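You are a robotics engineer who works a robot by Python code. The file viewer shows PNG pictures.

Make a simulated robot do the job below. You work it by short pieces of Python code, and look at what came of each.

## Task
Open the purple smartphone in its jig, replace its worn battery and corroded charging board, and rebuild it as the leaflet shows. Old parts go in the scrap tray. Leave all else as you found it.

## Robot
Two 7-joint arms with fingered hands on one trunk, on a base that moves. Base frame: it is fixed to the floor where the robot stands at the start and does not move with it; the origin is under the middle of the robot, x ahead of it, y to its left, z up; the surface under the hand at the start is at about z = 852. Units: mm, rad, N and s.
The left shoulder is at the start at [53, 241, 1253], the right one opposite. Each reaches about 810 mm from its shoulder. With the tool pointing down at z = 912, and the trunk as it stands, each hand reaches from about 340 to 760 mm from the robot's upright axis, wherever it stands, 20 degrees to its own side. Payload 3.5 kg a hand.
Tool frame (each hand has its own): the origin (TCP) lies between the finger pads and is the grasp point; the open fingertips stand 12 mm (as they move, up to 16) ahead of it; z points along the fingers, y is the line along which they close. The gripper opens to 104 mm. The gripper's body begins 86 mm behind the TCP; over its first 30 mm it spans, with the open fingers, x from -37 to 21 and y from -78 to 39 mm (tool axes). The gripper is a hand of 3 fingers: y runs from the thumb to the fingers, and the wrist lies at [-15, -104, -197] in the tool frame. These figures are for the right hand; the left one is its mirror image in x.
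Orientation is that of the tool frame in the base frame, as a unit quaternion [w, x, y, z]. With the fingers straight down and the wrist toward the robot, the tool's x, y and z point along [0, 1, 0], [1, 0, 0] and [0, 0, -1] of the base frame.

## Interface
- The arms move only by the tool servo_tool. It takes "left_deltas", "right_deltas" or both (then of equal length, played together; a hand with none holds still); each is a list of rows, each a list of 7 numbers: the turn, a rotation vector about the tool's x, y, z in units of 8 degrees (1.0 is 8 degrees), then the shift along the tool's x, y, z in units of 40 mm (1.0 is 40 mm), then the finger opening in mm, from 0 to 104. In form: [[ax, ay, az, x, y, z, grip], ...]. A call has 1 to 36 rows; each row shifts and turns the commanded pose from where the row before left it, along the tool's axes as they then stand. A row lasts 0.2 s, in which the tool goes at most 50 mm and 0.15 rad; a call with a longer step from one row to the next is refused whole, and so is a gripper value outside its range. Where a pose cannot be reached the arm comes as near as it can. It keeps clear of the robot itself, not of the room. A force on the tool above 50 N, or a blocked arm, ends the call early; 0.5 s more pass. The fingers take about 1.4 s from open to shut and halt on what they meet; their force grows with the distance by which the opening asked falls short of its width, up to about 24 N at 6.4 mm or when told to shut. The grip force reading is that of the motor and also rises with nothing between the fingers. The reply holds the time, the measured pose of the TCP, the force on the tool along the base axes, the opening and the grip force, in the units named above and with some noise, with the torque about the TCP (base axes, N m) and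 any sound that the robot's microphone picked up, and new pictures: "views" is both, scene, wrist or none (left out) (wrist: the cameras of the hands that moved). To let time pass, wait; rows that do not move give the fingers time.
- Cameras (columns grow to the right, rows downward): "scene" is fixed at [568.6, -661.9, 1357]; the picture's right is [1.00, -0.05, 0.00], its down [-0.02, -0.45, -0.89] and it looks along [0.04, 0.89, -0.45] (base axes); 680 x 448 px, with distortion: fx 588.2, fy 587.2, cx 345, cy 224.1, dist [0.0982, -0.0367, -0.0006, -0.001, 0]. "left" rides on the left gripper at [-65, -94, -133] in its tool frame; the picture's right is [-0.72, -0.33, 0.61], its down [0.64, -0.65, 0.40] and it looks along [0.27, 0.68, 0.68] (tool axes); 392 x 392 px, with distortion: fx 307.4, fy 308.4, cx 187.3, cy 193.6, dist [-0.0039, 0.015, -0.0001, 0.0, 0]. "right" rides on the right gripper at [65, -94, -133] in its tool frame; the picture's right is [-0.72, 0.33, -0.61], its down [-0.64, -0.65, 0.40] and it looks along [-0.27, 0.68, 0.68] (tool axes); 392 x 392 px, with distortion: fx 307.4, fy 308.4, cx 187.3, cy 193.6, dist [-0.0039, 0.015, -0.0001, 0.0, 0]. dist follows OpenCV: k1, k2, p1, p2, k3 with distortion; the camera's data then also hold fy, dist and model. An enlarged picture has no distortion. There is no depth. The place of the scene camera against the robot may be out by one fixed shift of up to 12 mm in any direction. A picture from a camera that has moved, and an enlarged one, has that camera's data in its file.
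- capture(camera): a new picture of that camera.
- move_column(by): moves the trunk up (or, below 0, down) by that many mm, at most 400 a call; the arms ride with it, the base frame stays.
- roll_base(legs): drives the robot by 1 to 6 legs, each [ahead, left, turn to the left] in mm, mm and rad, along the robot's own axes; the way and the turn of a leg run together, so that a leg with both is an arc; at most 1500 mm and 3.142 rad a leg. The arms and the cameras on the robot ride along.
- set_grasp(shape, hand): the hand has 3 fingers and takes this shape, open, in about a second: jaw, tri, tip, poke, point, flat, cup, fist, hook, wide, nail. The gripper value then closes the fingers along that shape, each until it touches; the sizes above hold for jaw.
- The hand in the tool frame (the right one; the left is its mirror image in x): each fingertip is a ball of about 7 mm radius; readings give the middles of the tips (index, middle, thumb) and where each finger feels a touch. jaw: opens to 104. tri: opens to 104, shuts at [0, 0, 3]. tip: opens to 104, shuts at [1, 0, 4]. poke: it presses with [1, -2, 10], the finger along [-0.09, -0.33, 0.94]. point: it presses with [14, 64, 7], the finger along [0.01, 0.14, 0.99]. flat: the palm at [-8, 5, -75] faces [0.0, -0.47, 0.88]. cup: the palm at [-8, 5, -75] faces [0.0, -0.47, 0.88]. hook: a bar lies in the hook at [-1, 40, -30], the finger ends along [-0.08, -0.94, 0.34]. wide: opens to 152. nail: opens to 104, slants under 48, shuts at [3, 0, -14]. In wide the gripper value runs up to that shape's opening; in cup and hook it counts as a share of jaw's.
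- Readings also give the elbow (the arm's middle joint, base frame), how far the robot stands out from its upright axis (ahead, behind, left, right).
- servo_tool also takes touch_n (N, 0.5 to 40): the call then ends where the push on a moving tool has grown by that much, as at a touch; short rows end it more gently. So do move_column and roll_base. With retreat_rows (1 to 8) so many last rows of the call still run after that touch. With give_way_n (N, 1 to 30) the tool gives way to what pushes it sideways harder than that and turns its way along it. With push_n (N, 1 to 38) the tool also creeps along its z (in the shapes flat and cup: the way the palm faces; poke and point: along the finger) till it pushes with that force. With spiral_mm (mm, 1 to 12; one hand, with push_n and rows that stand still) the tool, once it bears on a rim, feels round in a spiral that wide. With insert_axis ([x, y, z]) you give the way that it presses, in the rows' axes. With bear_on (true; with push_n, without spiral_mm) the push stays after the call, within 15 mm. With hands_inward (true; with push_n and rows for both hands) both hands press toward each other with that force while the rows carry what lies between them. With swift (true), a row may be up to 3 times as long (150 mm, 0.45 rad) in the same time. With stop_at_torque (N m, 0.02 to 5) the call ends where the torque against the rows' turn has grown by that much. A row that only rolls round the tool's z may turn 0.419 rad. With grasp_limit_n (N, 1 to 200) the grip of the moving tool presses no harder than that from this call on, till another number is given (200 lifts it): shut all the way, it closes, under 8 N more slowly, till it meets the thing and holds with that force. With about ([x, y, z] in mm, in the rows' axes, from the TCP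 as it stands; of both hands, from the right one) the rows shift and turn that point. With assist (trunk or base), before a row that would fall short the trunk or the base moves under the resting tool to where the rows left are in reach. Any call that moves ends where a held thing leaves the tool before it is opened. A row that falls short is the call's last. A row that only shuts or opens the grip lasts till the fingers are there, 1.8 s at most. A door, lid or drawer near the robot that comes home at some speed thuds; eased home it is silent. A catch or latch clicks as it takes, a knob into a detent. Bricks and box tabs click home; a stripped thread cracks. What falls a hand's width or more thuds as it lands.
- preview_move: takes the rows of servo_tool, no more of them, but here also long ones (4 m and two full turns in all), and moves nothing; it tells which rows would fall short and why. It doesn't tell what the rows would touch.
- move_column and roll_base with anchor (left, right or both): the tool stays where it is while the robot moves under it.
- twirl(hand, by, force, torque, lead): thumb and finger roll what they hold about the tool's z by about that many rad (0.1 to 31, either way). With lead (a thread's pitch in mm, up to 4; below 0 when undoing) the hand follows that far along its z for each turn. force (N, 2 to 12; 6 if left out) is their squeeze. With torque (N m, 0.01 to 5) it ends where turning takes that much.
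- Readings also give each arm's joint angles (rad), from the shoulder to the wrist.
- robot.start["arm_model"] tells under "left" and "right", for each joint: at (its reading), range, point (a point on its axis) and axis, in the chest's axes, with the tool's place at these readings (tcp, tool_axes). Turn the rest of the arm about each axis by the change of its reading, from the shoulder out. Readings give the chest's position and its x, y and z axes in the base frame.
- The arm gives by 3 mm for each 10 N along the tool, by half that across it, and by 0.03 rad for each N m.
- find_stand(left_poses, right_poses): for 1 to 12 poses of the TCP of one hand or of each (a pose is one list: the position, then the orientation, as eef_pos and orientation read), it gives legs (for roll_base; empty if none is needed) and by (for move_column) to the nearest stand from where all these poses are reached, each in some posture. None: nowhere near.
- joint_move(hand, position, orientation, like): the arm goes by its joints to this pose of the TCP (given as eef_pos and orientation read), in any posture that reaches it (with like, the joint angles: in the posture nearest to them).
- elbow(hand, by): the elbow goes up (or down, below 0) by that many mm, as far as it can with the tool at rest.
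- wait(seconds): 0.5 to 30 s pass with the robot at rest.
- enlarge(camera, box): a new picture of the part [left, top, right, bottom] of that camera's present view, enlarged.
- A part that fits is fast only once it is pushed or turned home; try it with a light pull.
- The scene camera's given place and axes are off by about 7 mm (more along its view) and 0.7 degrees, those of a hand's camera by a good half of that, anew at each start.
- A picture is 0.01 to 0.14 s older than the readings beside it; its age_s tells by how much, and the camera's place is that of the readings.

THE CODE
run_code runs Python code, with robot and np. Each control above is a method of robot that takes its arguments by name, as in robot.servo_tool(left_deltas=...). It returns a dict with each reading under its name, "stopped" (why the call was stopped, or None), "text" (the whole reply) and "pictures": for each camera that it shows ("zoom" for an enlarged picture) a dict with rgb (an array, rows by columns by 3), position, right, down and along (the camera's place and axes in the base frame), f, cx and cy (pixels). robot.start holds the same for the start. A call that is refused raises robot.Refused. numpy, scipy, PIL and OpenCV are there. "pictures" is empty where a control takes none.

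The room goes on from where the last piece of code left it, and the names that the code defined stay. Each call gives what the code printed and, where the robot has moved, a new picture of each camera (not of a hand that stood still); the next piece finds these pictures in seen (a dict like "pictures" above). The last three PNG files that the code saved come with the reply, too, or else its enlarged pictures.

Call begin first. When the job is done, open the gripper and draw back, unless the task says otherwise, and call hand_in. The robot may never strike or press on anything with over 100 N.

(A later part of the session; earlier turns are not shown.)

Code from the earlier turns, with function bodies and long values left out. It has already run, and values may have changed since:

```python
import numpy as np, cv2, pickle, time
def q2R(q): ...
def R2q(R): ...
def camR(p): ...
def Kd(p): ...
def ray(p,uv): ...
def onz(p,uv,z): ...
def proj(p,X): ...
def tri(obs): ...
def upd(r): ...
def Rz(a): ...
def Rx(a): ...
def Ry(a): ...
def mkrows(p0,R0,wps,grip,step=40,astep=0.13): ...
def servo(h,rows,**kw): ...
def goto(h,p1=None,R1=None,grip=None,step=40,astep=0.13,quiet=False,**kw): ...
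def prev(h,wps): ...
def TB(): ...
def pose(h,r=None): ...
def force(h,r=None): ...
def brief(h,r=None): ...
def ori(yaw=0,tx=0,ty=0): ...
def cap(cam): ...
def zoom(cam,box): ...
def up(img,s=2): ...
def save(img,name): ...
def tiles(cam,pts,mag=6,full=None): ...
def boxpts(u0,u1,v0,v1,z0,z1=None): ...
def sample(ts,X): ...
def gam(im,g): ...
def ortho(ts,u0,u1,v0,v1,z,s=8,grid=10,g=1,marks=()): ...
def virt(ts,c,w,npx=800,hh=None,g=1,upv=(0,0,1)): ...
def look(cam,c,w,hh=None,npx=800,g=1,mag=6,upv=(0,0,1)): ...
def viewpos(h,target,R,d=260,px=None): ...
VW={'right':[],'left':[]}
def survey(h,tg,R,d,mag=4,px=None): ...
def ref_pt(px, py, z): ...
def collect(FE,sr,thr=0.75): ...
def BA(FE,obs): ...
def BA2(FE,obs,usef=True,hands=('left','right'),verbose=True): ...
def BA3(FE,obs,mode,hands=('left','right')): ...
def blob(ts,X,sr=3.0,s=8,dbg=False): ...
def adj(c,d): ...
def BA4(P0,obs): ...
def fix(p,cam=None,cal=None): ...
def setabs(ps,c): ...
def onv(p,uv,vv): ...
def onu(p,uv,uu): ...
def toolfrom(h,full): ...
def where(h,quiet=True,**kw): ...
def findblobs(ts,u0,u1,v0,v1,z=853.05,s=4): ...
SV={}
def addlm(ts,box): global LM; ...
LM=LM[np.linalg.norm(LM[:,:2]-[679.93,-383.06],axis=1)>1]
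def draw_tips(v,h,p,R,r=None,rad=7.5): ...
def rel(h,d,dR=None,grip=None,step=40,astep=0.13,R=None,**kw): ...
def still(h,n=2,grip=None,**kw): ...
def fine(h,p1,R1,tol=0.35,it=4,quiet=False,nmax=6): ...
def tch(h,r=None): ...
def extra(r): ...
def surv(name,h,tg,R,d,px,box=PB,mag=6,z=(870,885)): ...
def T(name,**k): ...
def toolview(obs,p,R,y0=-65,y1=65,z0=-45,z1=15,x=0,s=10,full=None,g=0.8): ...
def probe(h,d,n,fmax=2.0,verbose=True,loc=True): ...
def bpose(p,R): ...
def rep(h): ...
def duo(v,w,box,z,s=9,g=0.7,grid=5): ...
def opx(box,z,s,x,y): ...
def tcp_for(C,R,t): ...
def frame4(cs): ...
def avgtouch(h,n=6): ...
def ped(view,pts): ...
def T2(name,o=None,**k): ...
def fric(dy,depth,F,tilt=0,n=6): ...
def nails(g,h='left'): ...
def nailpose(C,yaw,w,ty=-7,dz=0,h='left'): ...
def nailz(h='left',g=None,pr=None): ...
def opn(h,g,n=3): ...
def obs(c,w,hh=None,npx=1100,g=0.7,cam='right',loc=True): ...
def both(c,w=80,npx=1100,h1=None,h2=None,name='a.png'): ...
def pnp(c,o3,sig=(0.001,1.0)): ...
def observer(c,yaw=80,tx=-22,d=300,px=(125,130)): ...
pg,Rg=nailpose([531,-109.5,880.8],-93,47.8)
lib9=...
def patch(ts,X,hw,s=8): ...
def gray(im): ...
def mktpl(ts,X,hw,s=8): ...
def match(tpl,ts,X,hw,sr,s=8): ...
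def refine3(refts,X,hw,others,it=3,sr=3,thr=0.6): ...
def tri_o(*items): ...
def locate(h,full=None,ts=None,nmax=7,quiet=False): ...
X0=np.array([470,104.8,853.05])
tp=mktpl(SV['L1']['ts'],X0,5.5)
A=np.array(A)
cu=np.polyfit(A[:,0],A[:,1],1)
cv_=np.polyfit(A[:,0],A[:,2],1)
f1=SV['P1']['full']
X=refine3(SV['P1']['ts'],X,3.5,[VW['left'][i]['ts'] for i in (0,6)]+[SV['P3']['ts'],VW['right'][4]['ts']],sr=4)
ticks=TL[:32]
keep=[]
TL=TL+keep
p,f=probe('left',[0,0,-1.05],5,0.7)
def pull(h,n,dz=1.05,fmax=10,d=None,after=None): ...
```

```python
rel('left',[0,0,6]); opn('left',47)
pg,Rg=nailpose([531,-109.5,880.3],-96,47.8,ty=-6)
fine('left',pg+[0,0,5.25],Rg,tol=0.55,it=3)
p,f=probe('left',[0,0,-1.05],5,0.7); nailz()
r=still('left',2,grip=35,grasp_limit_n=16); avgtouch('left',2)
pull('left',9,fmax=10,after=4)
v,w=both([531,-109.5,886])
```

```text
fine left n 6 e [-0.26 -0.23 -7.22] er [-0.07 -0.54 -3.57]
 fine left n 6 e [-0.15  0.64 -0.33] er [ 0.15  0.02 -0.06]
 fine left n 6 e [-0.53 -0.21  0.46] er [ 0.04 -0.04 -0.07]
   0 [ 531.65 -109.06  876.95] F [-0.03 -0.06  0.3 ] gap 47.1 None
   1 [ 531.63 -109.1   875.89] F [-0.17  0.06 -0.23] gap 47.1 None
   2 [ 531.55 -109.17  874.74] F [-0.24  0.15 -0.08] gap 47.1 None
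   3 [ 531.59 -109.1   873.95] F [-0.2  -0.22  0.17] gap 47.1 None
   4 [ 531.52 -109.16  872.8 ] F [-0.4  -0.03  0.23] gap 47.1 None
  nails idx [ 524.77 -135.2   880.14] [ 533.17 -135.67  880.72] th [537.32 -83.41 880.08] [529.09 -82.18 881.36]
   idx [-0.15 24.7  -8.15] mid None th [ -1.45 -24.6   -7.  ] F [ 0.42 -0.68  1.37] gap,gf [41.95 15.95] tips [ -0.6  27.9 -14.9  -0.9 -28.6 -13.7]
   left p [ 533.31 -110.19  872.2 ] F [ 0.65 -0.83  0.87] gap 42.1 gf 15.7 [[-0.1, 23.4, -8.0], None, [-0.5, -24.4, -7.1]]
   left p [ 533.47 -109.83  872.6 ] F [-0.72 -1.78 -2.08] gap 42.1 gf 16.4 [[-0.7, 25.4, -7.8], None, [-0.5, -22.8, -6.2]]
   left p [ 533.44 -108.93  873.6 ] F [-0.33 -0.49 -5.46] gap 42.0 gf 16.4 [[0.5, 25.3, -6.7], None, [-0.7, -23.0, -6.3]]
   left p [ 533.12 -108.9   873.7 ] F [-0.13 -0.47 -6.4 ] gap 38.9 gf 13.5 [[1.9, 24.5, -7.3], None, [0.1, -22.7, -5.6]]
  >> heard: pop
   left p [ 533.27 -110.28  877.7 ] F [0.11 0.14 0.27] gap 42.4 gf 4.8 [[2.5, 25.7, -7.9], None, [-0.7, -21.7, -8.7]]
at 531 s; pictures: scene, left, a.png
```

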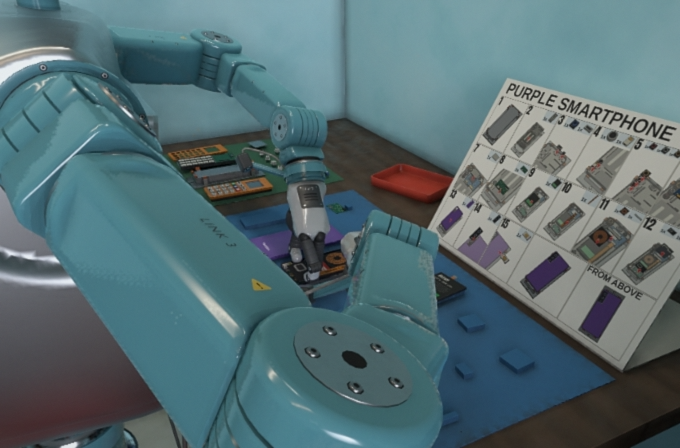

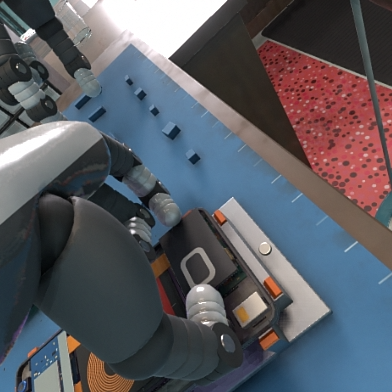

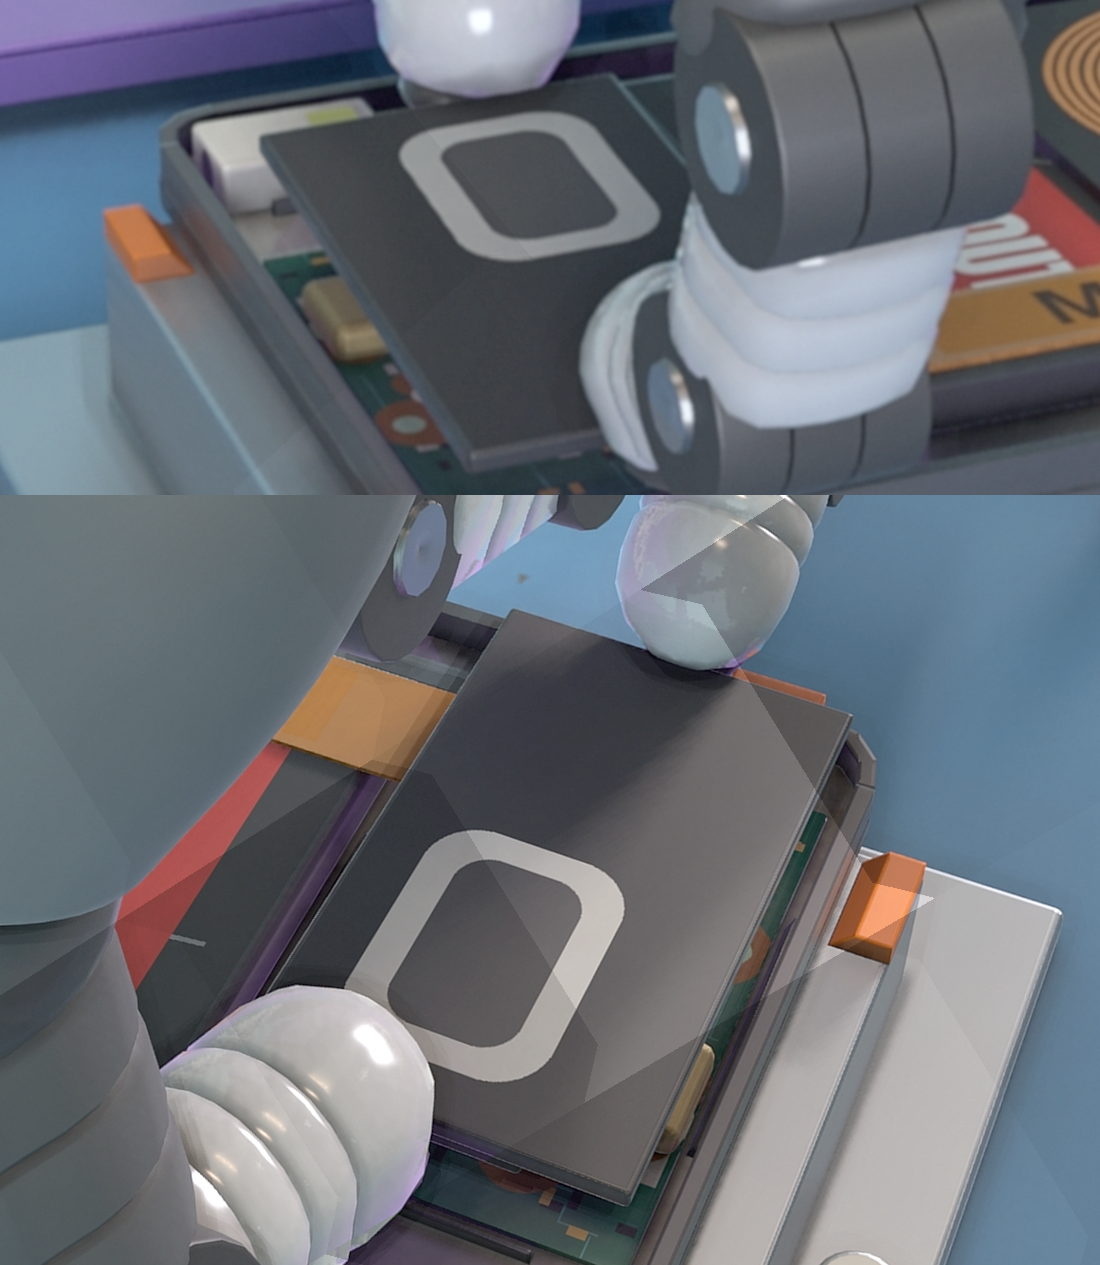

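```python
pull('left',2,dz=2,fmax=3); rel('left',[0,0,10],step=3); rep('left')
p,R,n=where('left'); c=p+R@np.array([-1,0,-8]); v,w=both(c)
```

```text
left p [ 533.83 -107.35  879.7 ] F [-0.41 -0.15 -0.12] gap 42.4 gf 3.9 [[0.9, 25.2, -6.5], None, [-1.2, -23.0, -8.9]]
   left p [ 533.06 -109.53  881.8 ] F [ 0.29 -0.34  0.02] gap 42.4 gf 3.7 [[0.6, 24.7, -7.2], None, [-0.3, -23.9, -9.0]]
   left p [ 533.07 -108.77  892.4 ] F [0.03 0.31 0.  ] gap 42.4 gf 4.1 [[0.3, 25.0, -6.7], None, [-0.8, -22.8, -8.8]]
at 535 s; pictures: scene, left, a.png
```

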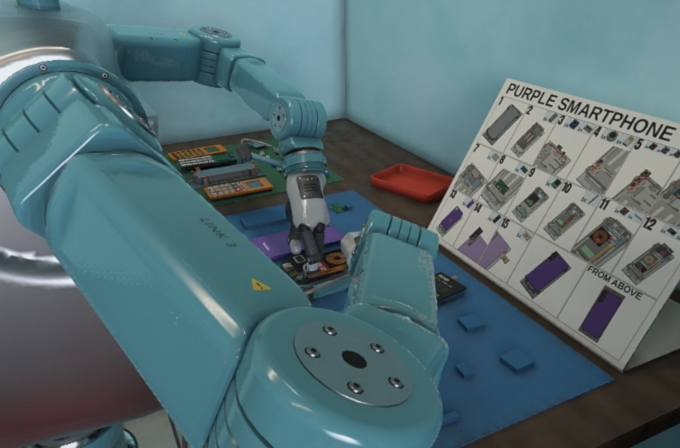

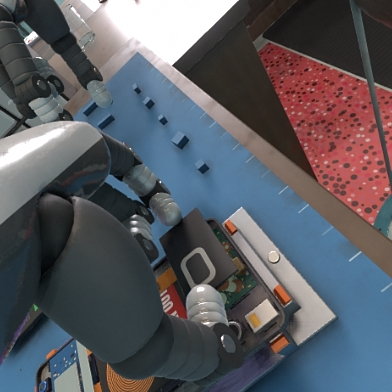

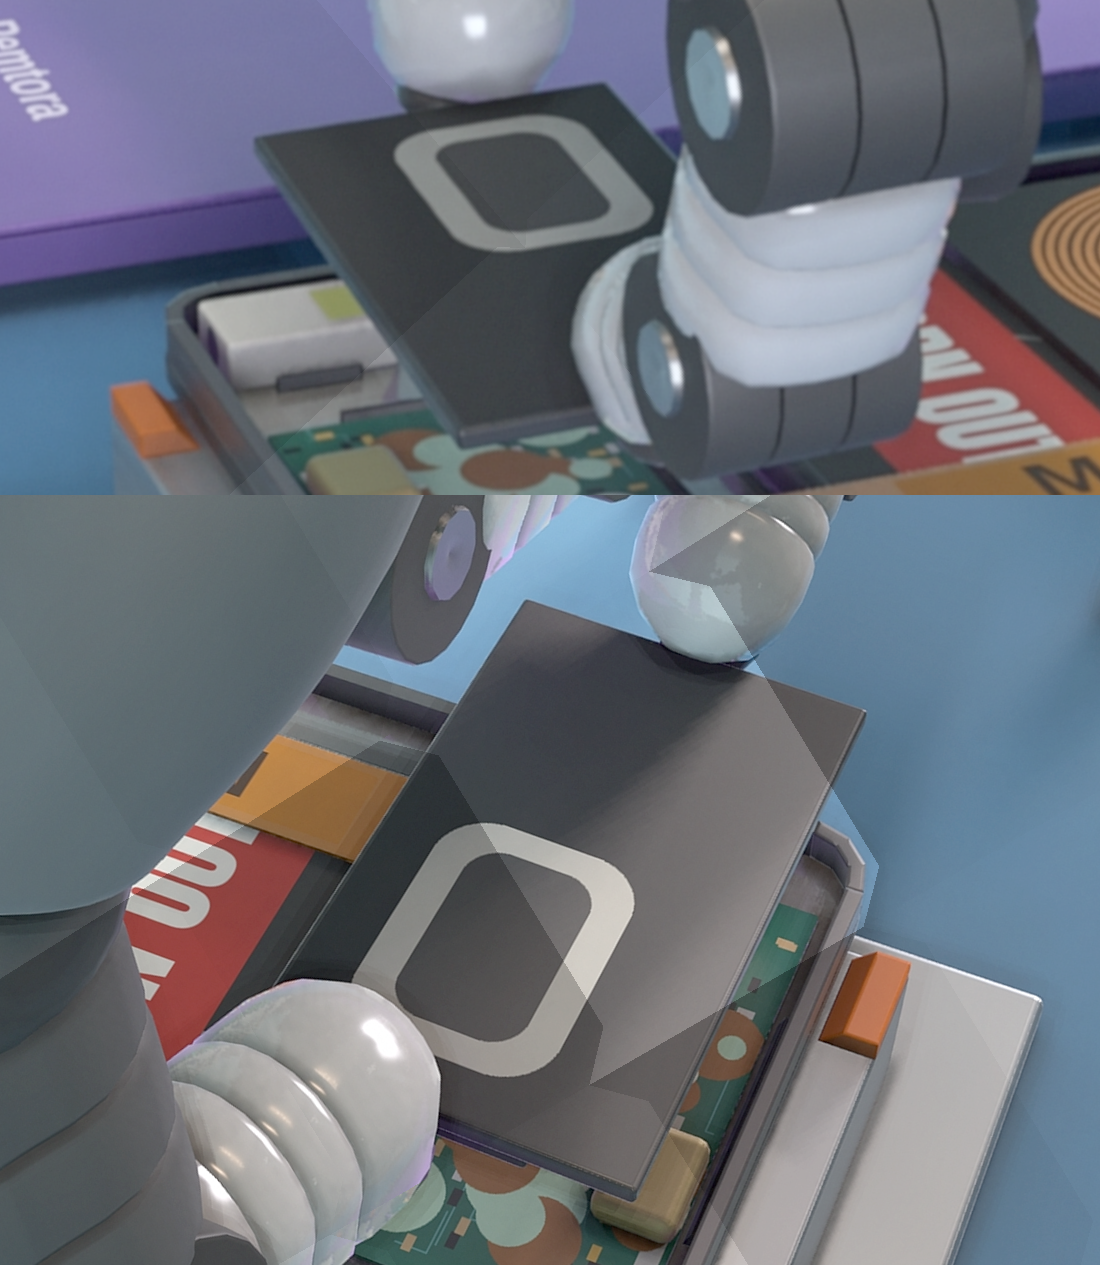

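```python
p,R,n=where('left'); c=p+R@np.array([-1,0,-8]); tgt=np.array([540,143,872.]); d=tgt-c
rel('left',[d[0],d[1],0],step=10); rep('left'); rel('left',[0,0,d[2]],step=5); rep('left')
p,R,n=where('left'); c=p+R@np.array([-1,0,-8]); print(c); v,w=both(c)
```

```text
left p [540.9  143.77 891.5 ] F [-0.76  0.02  0.  ] gap 42.5 gf 4.0 [[2.6, 23.8, -8.0], None, [0.0, -23.1, -8.3]]
   left p [544.18 144.48 864.1 ] F [-0.64 -0.92 -0.1 ] gap 42.1 gf 3.4 [[2.1, 25.2, -6.8], None, [-0.8, -23.2, -8.2]]
[541.98 143.96 871.18]
at 542 s; pictures: scene, left, a.png
```

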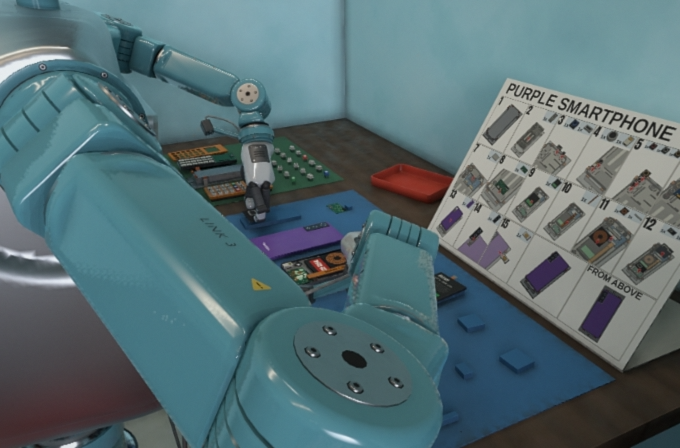

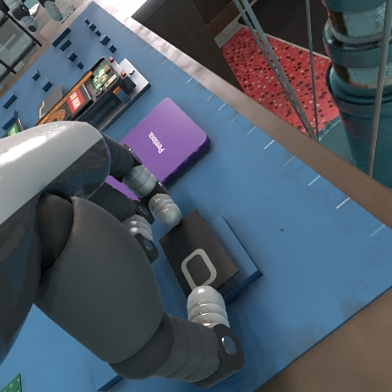

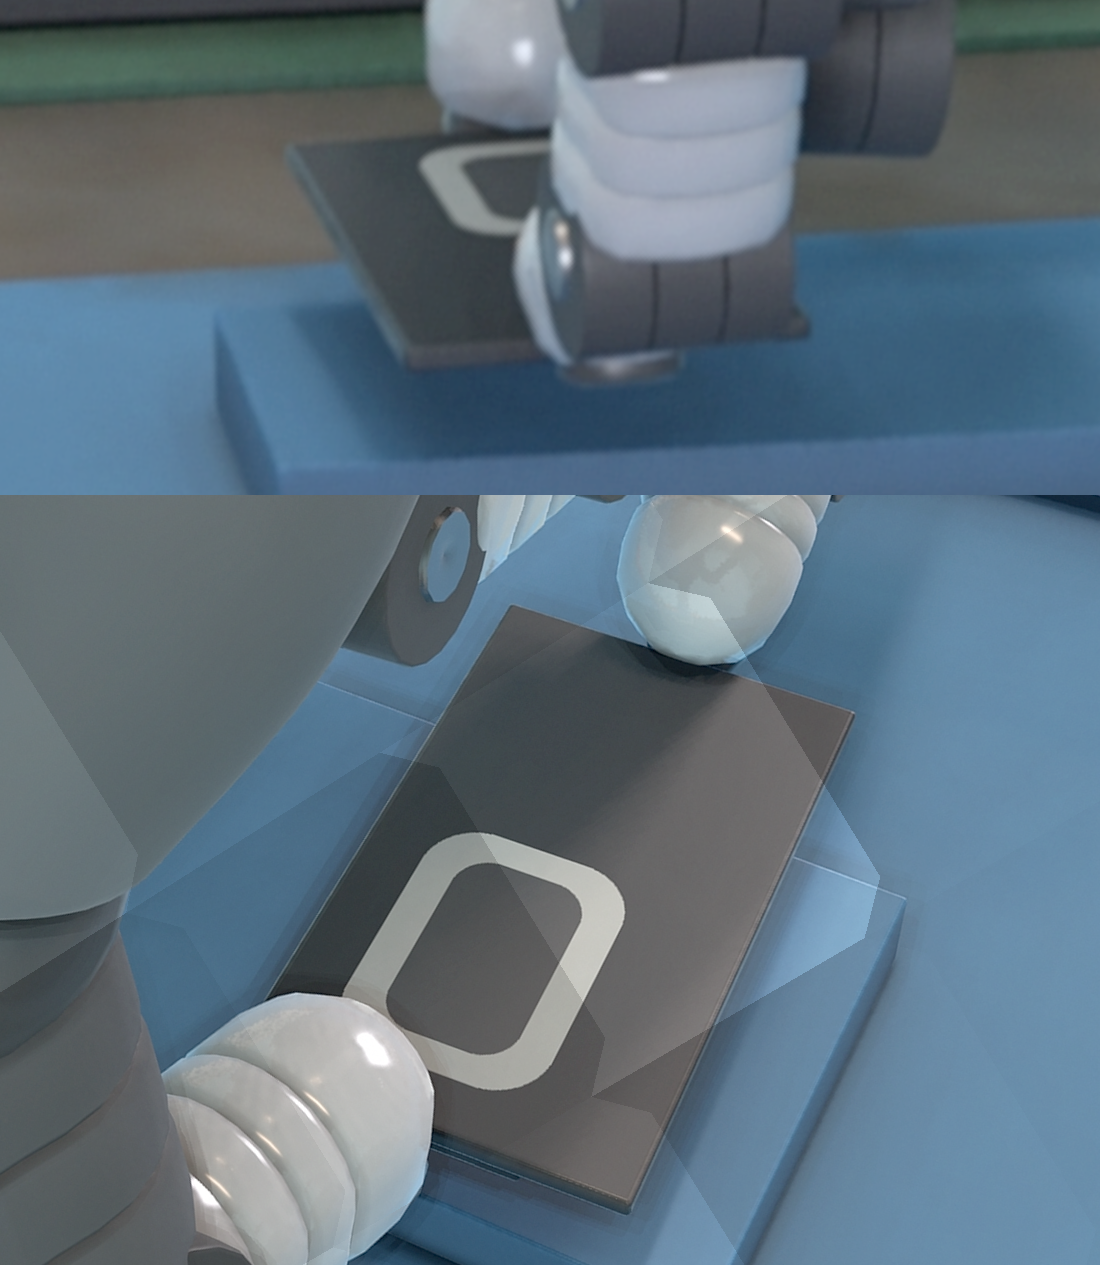

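```python
def setdown(h,n=8,fmax=0.5,g=47):
    p,f=probe(h,[0,0,-1.05],n,fmax,loc=False,verbose=False); rep(h); pr=where(h)[:2]
    r=opn(h,g); rep(h); return pr
setdown('left'); rel('left',[0,0,10],step=2); rep('left'); rel('left',[20,0,35],step=10); upd(robot.wait(seconds=0.5))
v,w=both([541,144,866])
```

```text
left p [544.13 144.61 857.6 ] F [0.4  0.06 1.85] gap 41.6 gf 4.2 [[1.8, 23.4, -7.8], None, [-1.4, -24.2, -8.5]]
   left p [543.32 143.55 856.8 ] F [ 0.13 -0.11  0.92] gap 48.1 gf 0.1 None
   left p [544.29 143.99 867.7 ] F [-1.08  0.27  0.6 ] gap 48.1 gf 0.1 None
at 556 s; pictures: scene, left, a.png
```

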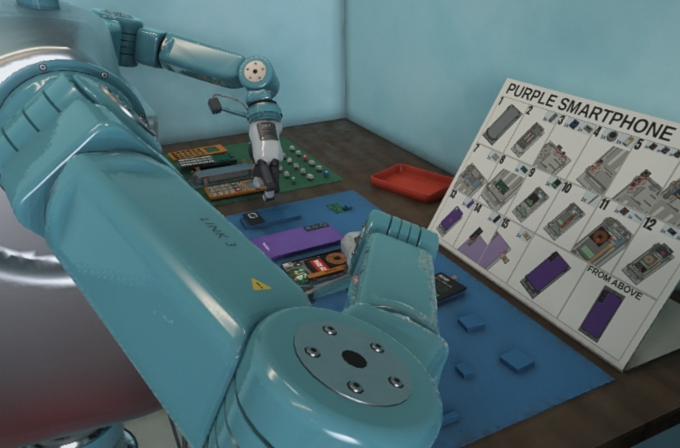

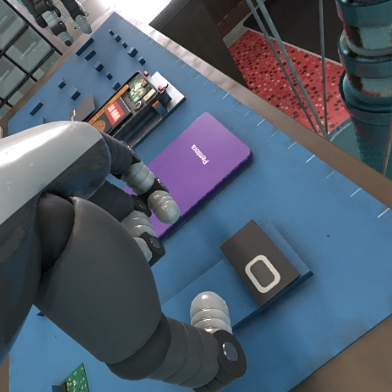

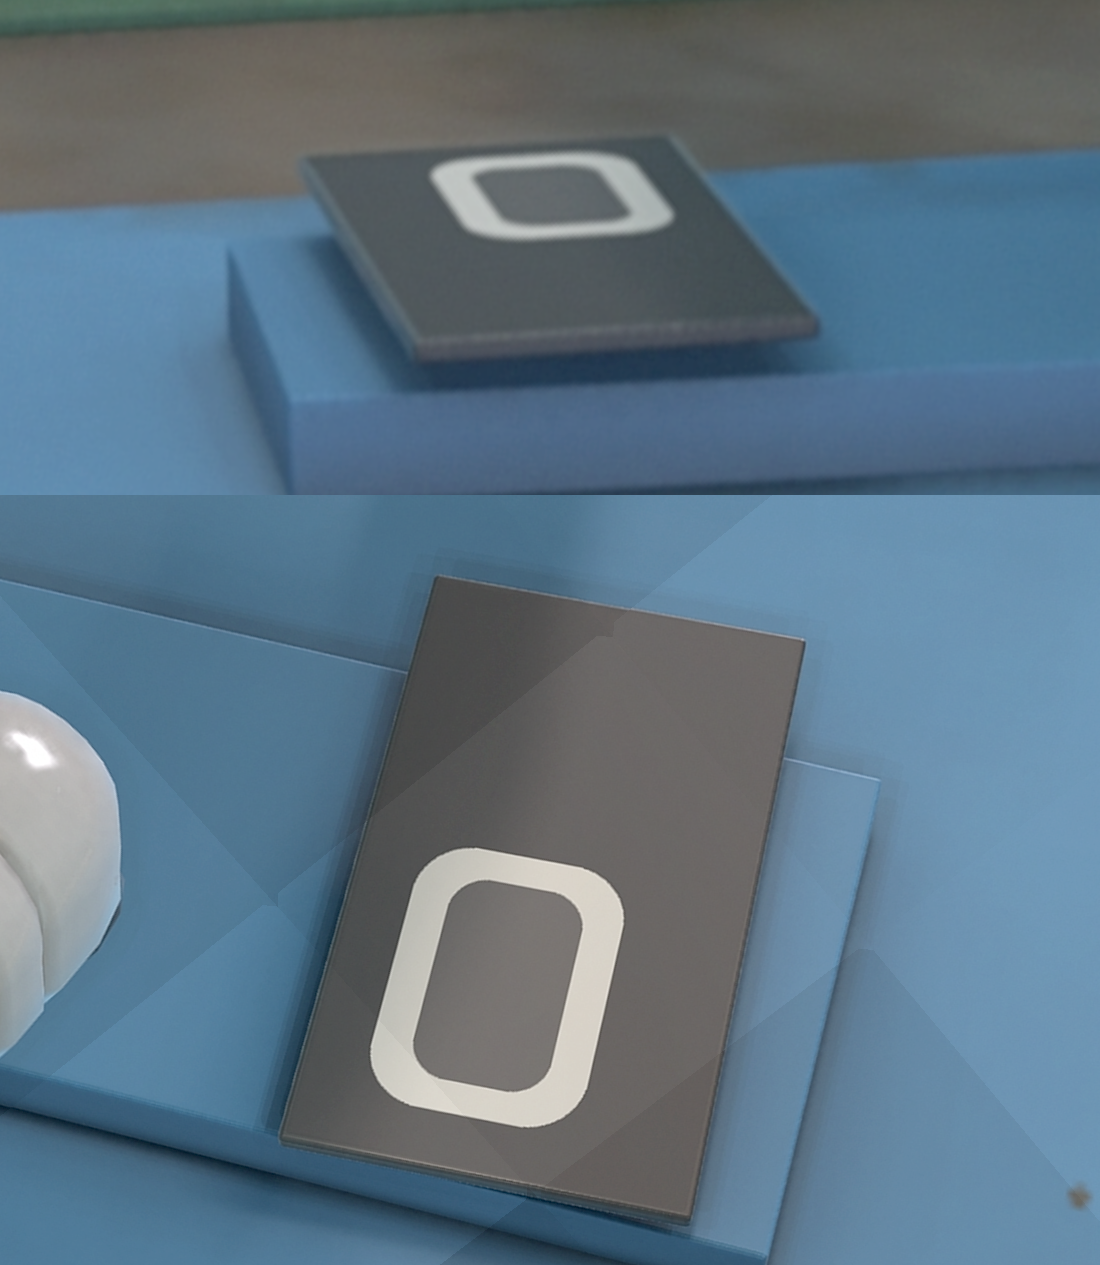

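```python
rel('left',[0,-40,40])
ts=surv('P7','left',[535,-105,880],ori(-50,25,-8),220,(275,150),box=(508,560,-142,-60))
save(ortho(ts,508,560,-142,-60,877,s=14,grid=5,g=0.7),'a.png')
ts=surv('P8','left',[532,-108,880],ori(-90,-6,0),230,(260,110),box=(510,560,-142,-80))
b=virt(ts,[535,-108,878],56,1200,42,g=0.6)
a=obs([535,-112,879],60,30,npx=1200,g=0.6)
save(np.vstack([a['rgb'],b['rgb']]),'b.png')
```

```text
locate left n 7 d [-0.42 -0.01 -0.84] rot [-0.16  0.07 -0.03] res 0.09 [np.int64(28), np.int64(5), np.int64(3), np.int64(11), np.int64(34), np.int64(4), np.int64(0)]
cam [ 521.48  -41.07 1085.53]
locate left n 7 d [-0.11  0.46  1.06] rot [ 0.03 -0.07 -0.04] res 0.14 [np.int64(28), np.int64(4), np.int64(48), np.int64(21), np.int64(54), np.int64(50), np.int64(25)]
cam [ 549.45   70.35 1016.86]
at 561 s; pictures: scene, left, a.png, b.png
```

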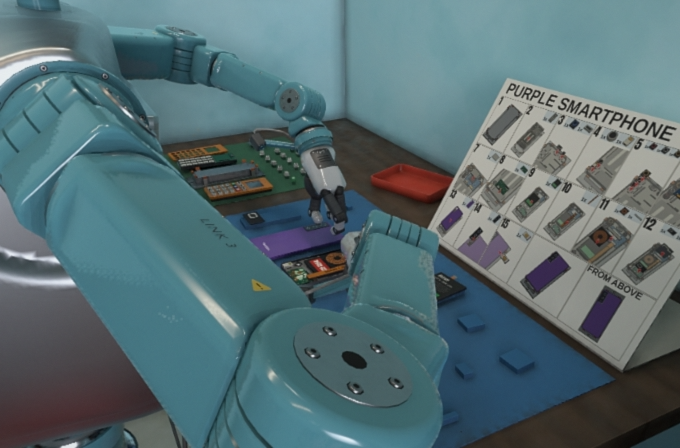

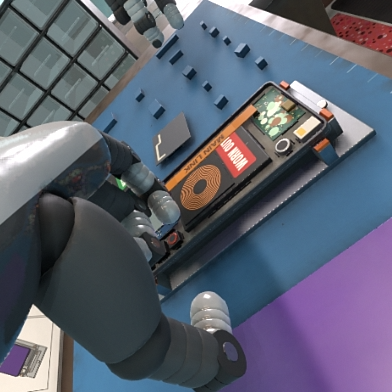

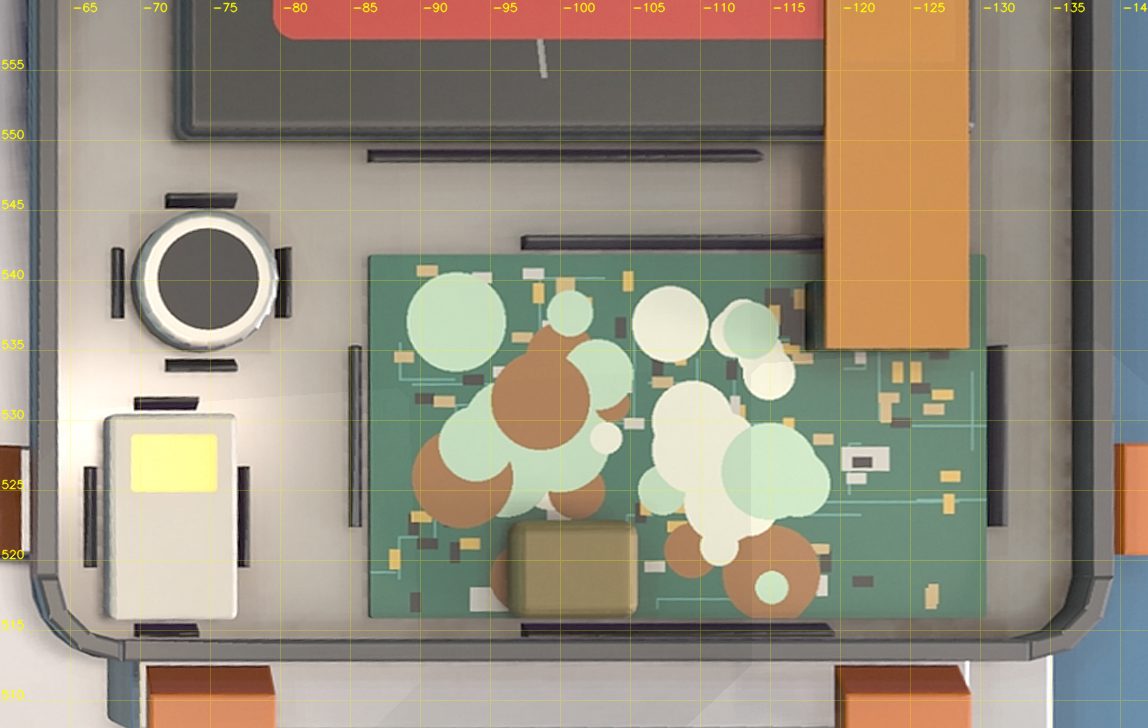

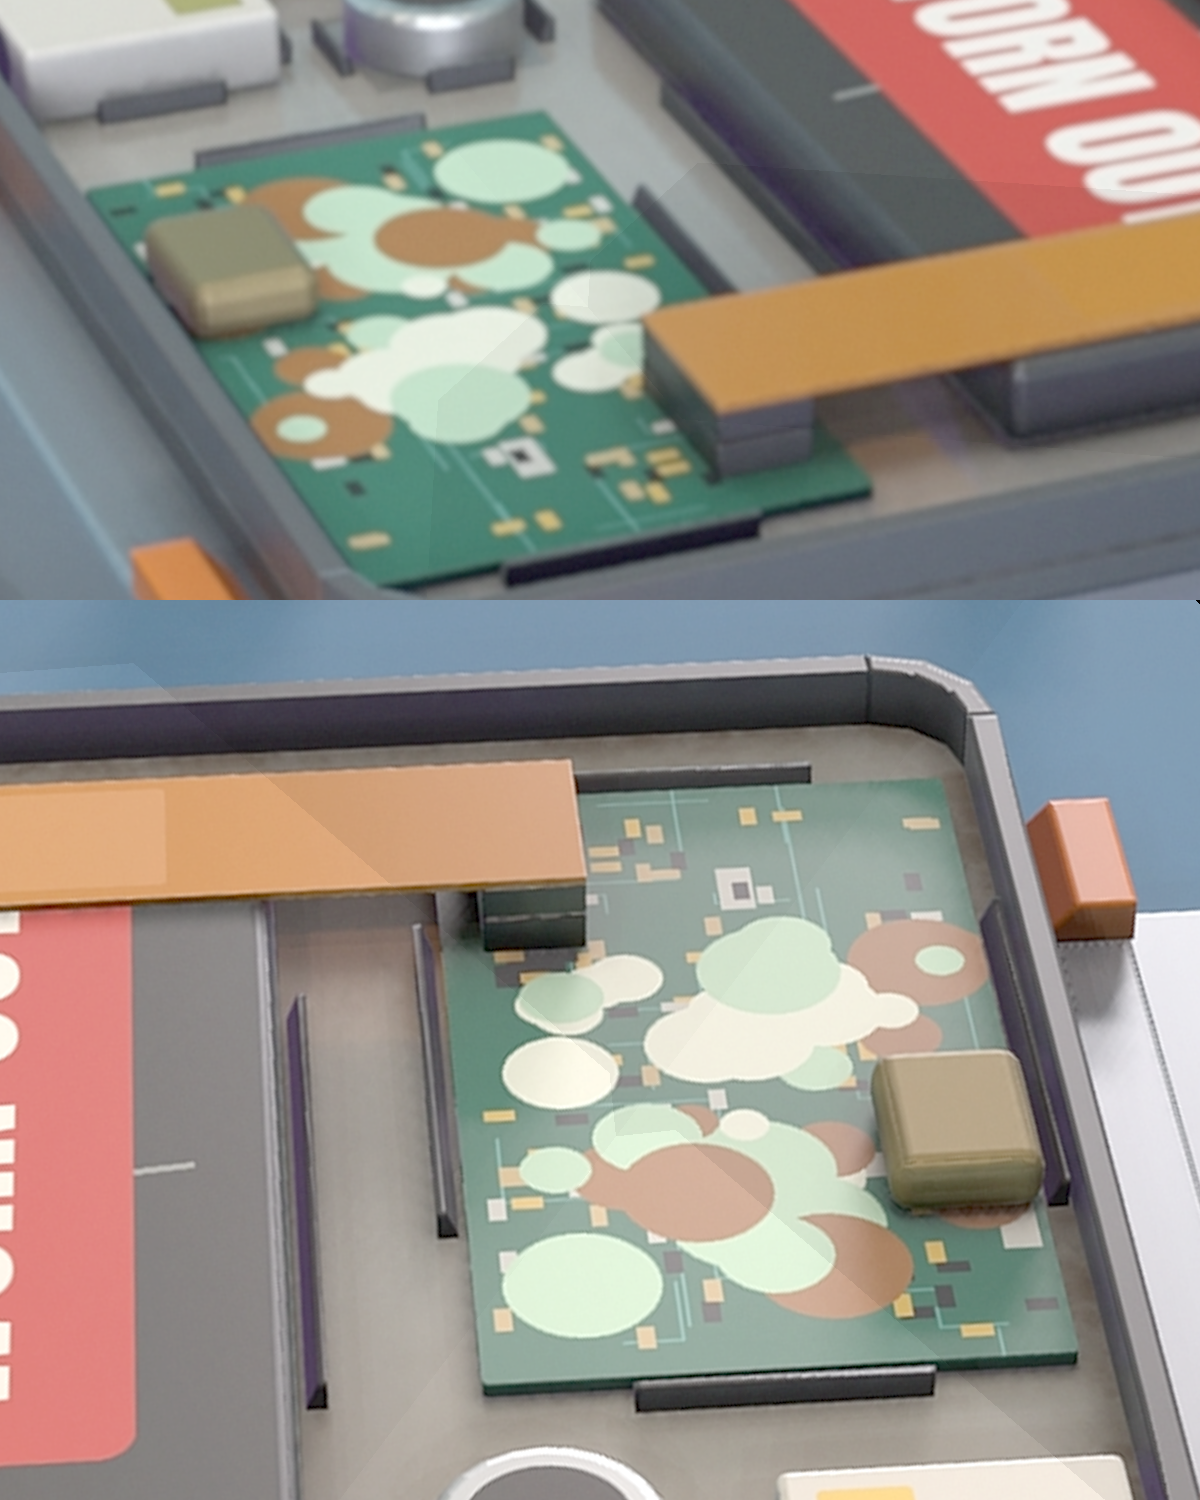

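```python
VV=dict(a=(a,0),b=(b,600)); OV=(SV['P7']['full'],(508,560,-142,-60),877,14)
T2('flex NL top',o=(827,347),a=(645,315),b=(586,878))
T2('flex NR top',o=(968,347),a=(720,410),b=(572,760))
T2('plug FL bot',b=(484,917),o=(817,281))
T2('brd NL',o=(369,616),a=(88,189),b=(1077,1353))
T2('brd FL',o=(369,256),a=(545,111),b=(484,1385))
T2('brd FR',o=(985,255),a=(872,488))
T2('brd NR',o=(986,616),b=(941,779))
T2('ribL far top',o=(350,347),a=(424,118),b=(636,1384))
T2('rib bat L',o=(368,156),b=(316,1382))
T2('port top',o=(575,568),a=(228,243),b=(958,1100))
observer([620,-110,883],yaw=62,tx=-18,d=320)
pg,Rg=nailpose([631.5,-111,880.1],-92,43.85,ty=-6); opn('left',44)
goto('left',pg+[0,0,25],Rg,quiet=True); fine('left',pg+[0,0,5.25],Rg,tol=0.45)
p,f=probe('left',[0,0,-1.05],5,0.7); nailz()
v,w=both([631.5,-111,883])
```

```text
flex NL top        [ 534.97 -117.68  880.92] [0.17 0.11 0.06]
flex NR top        [ 534.89 -127.66  880.82] [0.09 0.14 0.1 ]
plug FL bot        [ 539.76 -117.72  878.84] [0.03 0.03]
brd NL             [515.99 -86.48 876.71] [0.16 0.13 0.04]
brd FL             [541.79 -86.53 876.63] [0.13 0.05 0.1 ]
brd FR             [ 541.76 -130.56  876.59] [0.03 0.03]
brd NR             [ 515.87 -130.56  876.74] [0.09 0.09]
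ribL far top       [535.27 -85.32 876.99] [0.2  0.25 0.29]
rib bat L          [548.87 -86.21 877.6 ] [0.13 0.13]
port top           [ 519.33 -100.47  879.73] [0.1  0.17 0.17]
observer tcp [ 605.77 -280.41  925.75] cam [ 487.11 -365.12 1023.2 ]
 fine left n 6 e [  2.96   1.19 -20.65] er [-0.03 -0.19  0.34]
 fine left n 6 e [ 0.07 -0.96  0.57] er [ 0.19 -0.11  0.25]
 fine left n 6 e [-0.51 -0.57 -0.64] er [-0.3   0.13 -0.26]
 fine left n 6 e [0.17 0.58 0.56] er [ 0.12 -0.07 -0.19]
 fine left n 6 e [ 0.93  0.03 -0.72] er [-0.24  0.21  0.23]
   0 [ 631.26 -110.97  877.52] F [ 0.14 -0.14  0.28] gap 43.0 None
   1 [ 631.29 -111.08  876.41] F [ 0.42 -0.36  0.13] gap 43.0 None
   2 [ 631.95 -111.18  874.82] F [ 0.5  -0.13  0.15] gap 43.0 None
   3 [ 631.92 -111.16  873.88] F [ 0.52 -0.01  0.39] gap 43.0 None
   4 [ 631.89 -111.25  872.82] F [ 0.28 -0.19 -0.28] gap 43.0 None
  nails idx [ 626.88 -135.72  880.05] [ 635.29 -135.67  880.66] th [636.   -87.35 880.36] [627.71 -86.63 881.62]
at 573 s; pictures: scene, right, left, a.png
```

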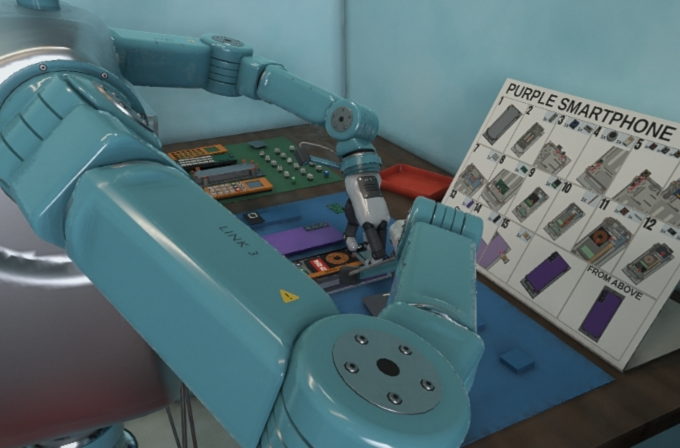

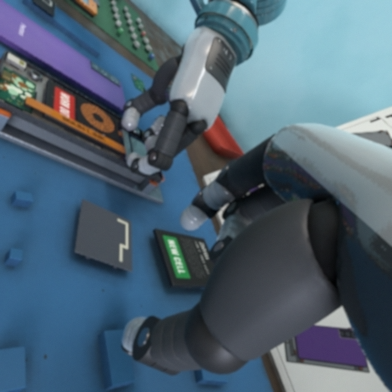

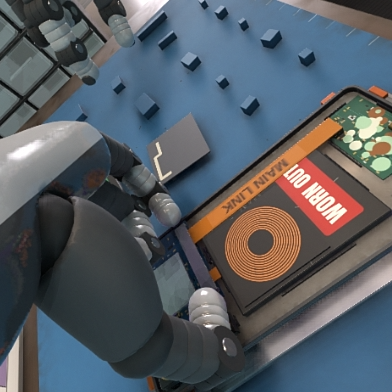

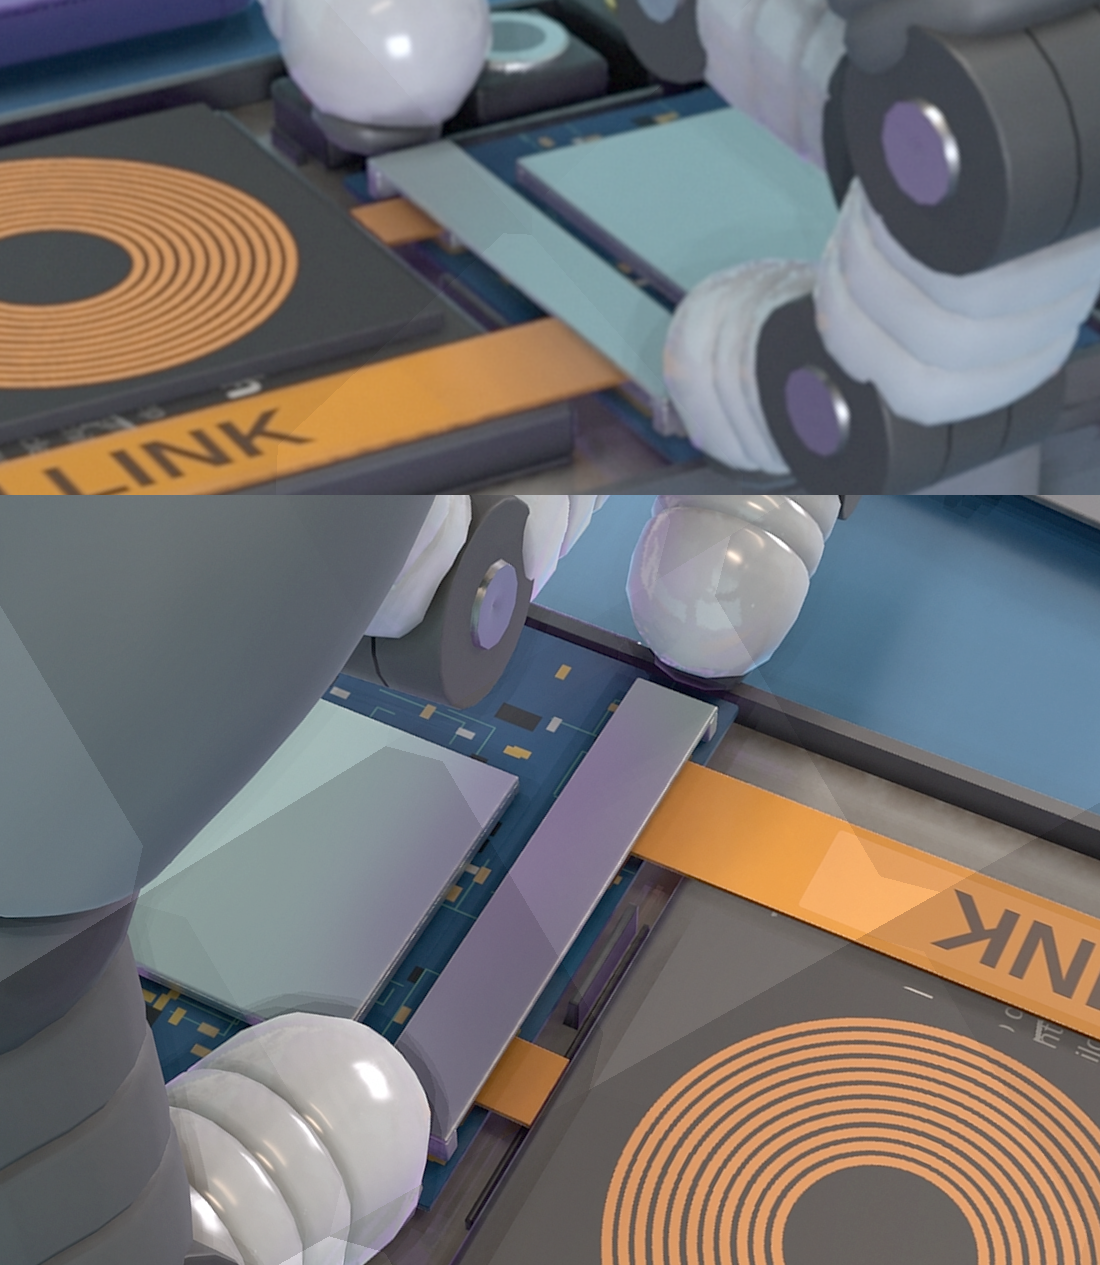

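```python
rel('left',[0,0,-0.3],dR=Rx(-0.7)); p,f=probe('left',[0,0,-0.6],3,0.6); nailz()
r=still('left',2,grip=32,grasp_limit_n=12); avgtouch('left',2)
pull('left',8,fmax=9,after=3.5)
v,w=both([631.5,-111,885])
```

```text
0 [ 631.77 -110.62  872.98] F [1.14 0.05 1.84] gap 42.9 [None, None, [2.0, -33.1, -6.8]]
  nails idx [ 626.7  -134.92  880.52] [ 635.11 -134.87  881.11] th [635.86 -86.65 880.2 ] [627.56 -85.92 881.47]
   idx [ 2.1  22.15 -8.1 ] mid None th [  1.15 -21.65  -6.95] F [ 0.08 -2.23  1.41] gap,gf [37.5  12.05] tips [ -0.4  26.3 -14.   -2.  -27.1 -14.6]
   left p [ 632.91 -110.81  871.8 ] F [-0.22 -1.28  0.97] gap 37.0 gf 12.1 [[2.2, 21.9, -8.0], None, [1.2, -21.9, -7.5]]
   left p [ 632.45 -110.38  872.1 ] F [ 0.06 -1.08 -1.97] gap 36.9 gf 12.3 [[2.3, 21.9, -7.0], None, [1.8, -22.2, -7.3]]
  >> heard: pop
   left p [ 632.3 -112.4  874. ] F [ 0.36  0.07 -0.41] gap 36.5 gf 4.4 [[3.3, 22.3, -7.7], None, [2.1, -22.5, -6.8]]
at 581 s; pictures: scene, left, a.png
```

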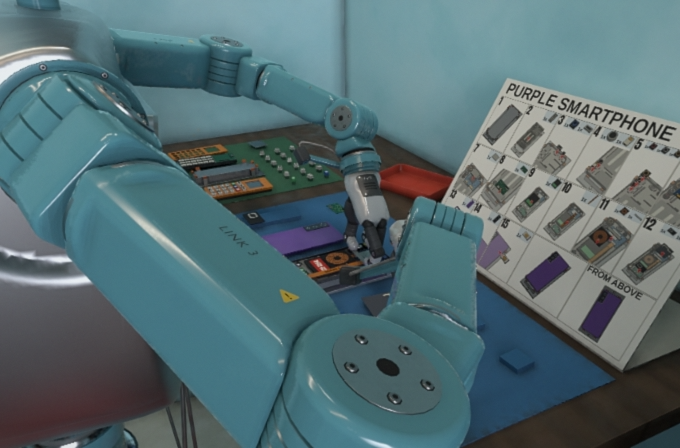

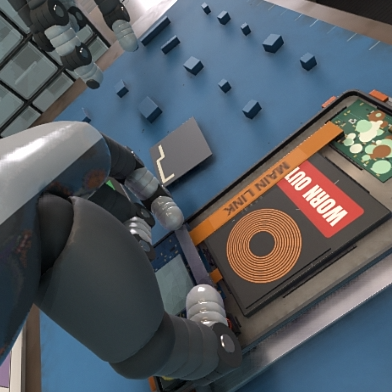

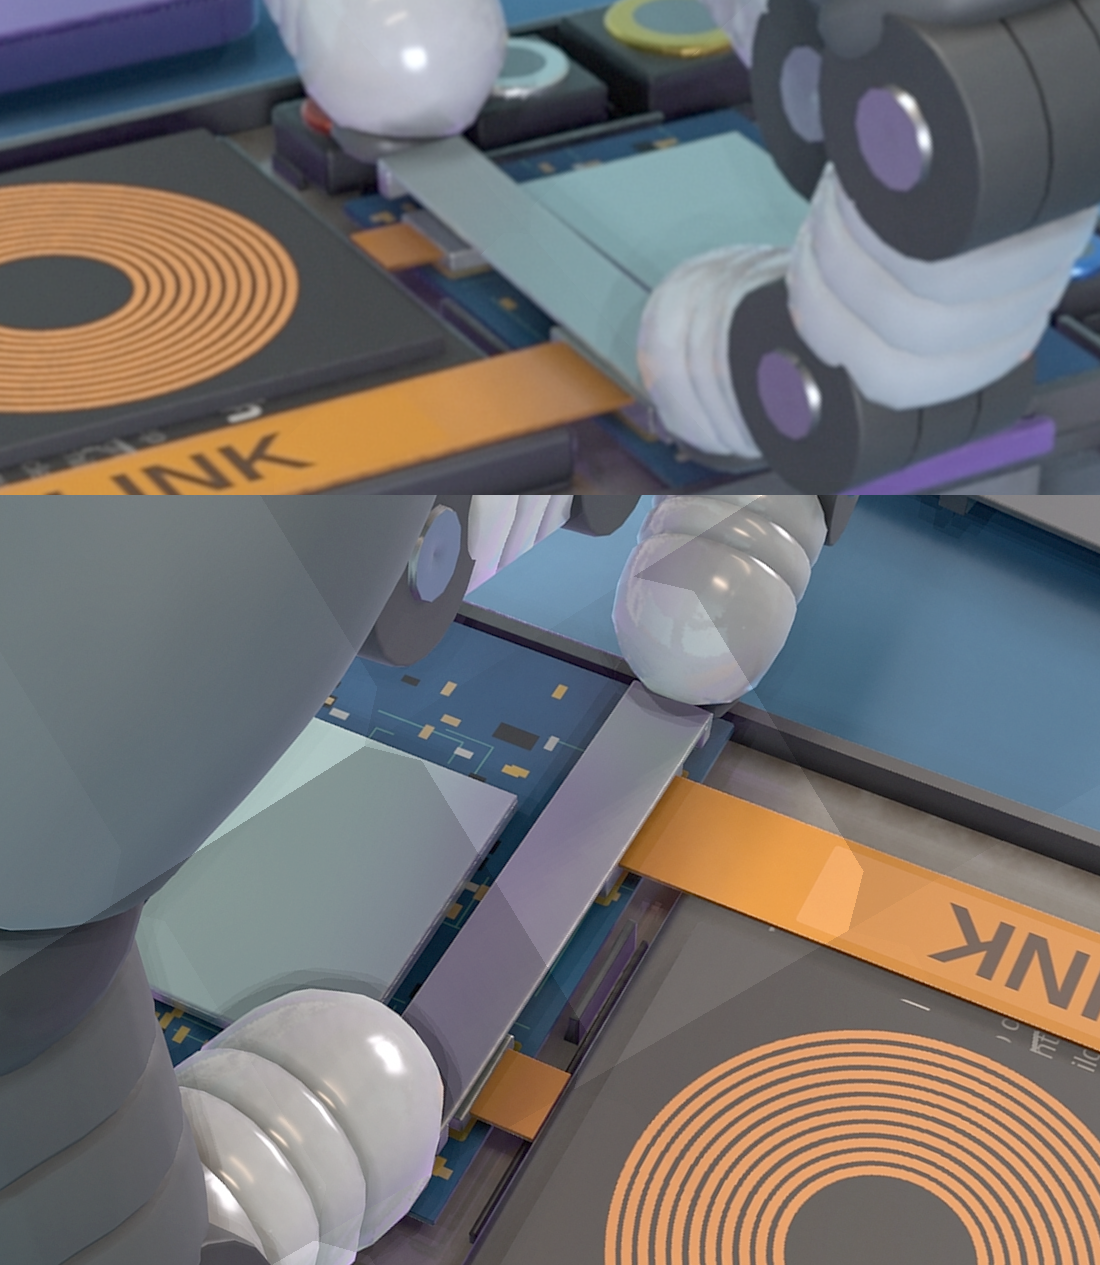

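```python
def carry(h,tgt,tool=(-1,0,-8),lift=8,step=8,cruise=None):
    p,R,n=where(h); c=p+R@np.array(tool,float); d=np.array(tgt,float)-c
    up_=lift if cruise is None else cruise-c[2]
    for dd,st in (([0,0,up_],3),([d[0],d[1],0],step),([0,0,d[2]-up_],4)):
        r=rel(h,dd,step=st); rep(h)
        if r['stopped']: return None
    p,R,n=where(h); c=p+R@np.array(tool,float); print('  at',c); return c
c=carry('left',[690,45,860],lift=7)
if c is not None: v,w=both(c,70)
```

```text
left p [ 633.01 -109.87  881.3 ] F [-0.03 -0.31 -0.4 ] gap 37.3 gf 3.0 [[3.7, 21.6, -7.5], None, [1.1, -22.1, -6.6]]
   left p [692.45  45.   881.1 ] F [-1.24 -0.32 -0.4 ] gap 37.3 gf 3.6 [[3.2, 21.9, -7.5], None, [1.6, -21.6, -6.1]]
   left p [691.75  44.66 851.5 ] F [ 0.79  0.52 -0.3 ] gap 37.3 gf 3.2 [[3.1, 21.5, -7.0], None, [1.6, -22.0, -7.5]]
  at [689.99  44.46 858.87]
at 589 s; pictures: scene, left, a.png
```

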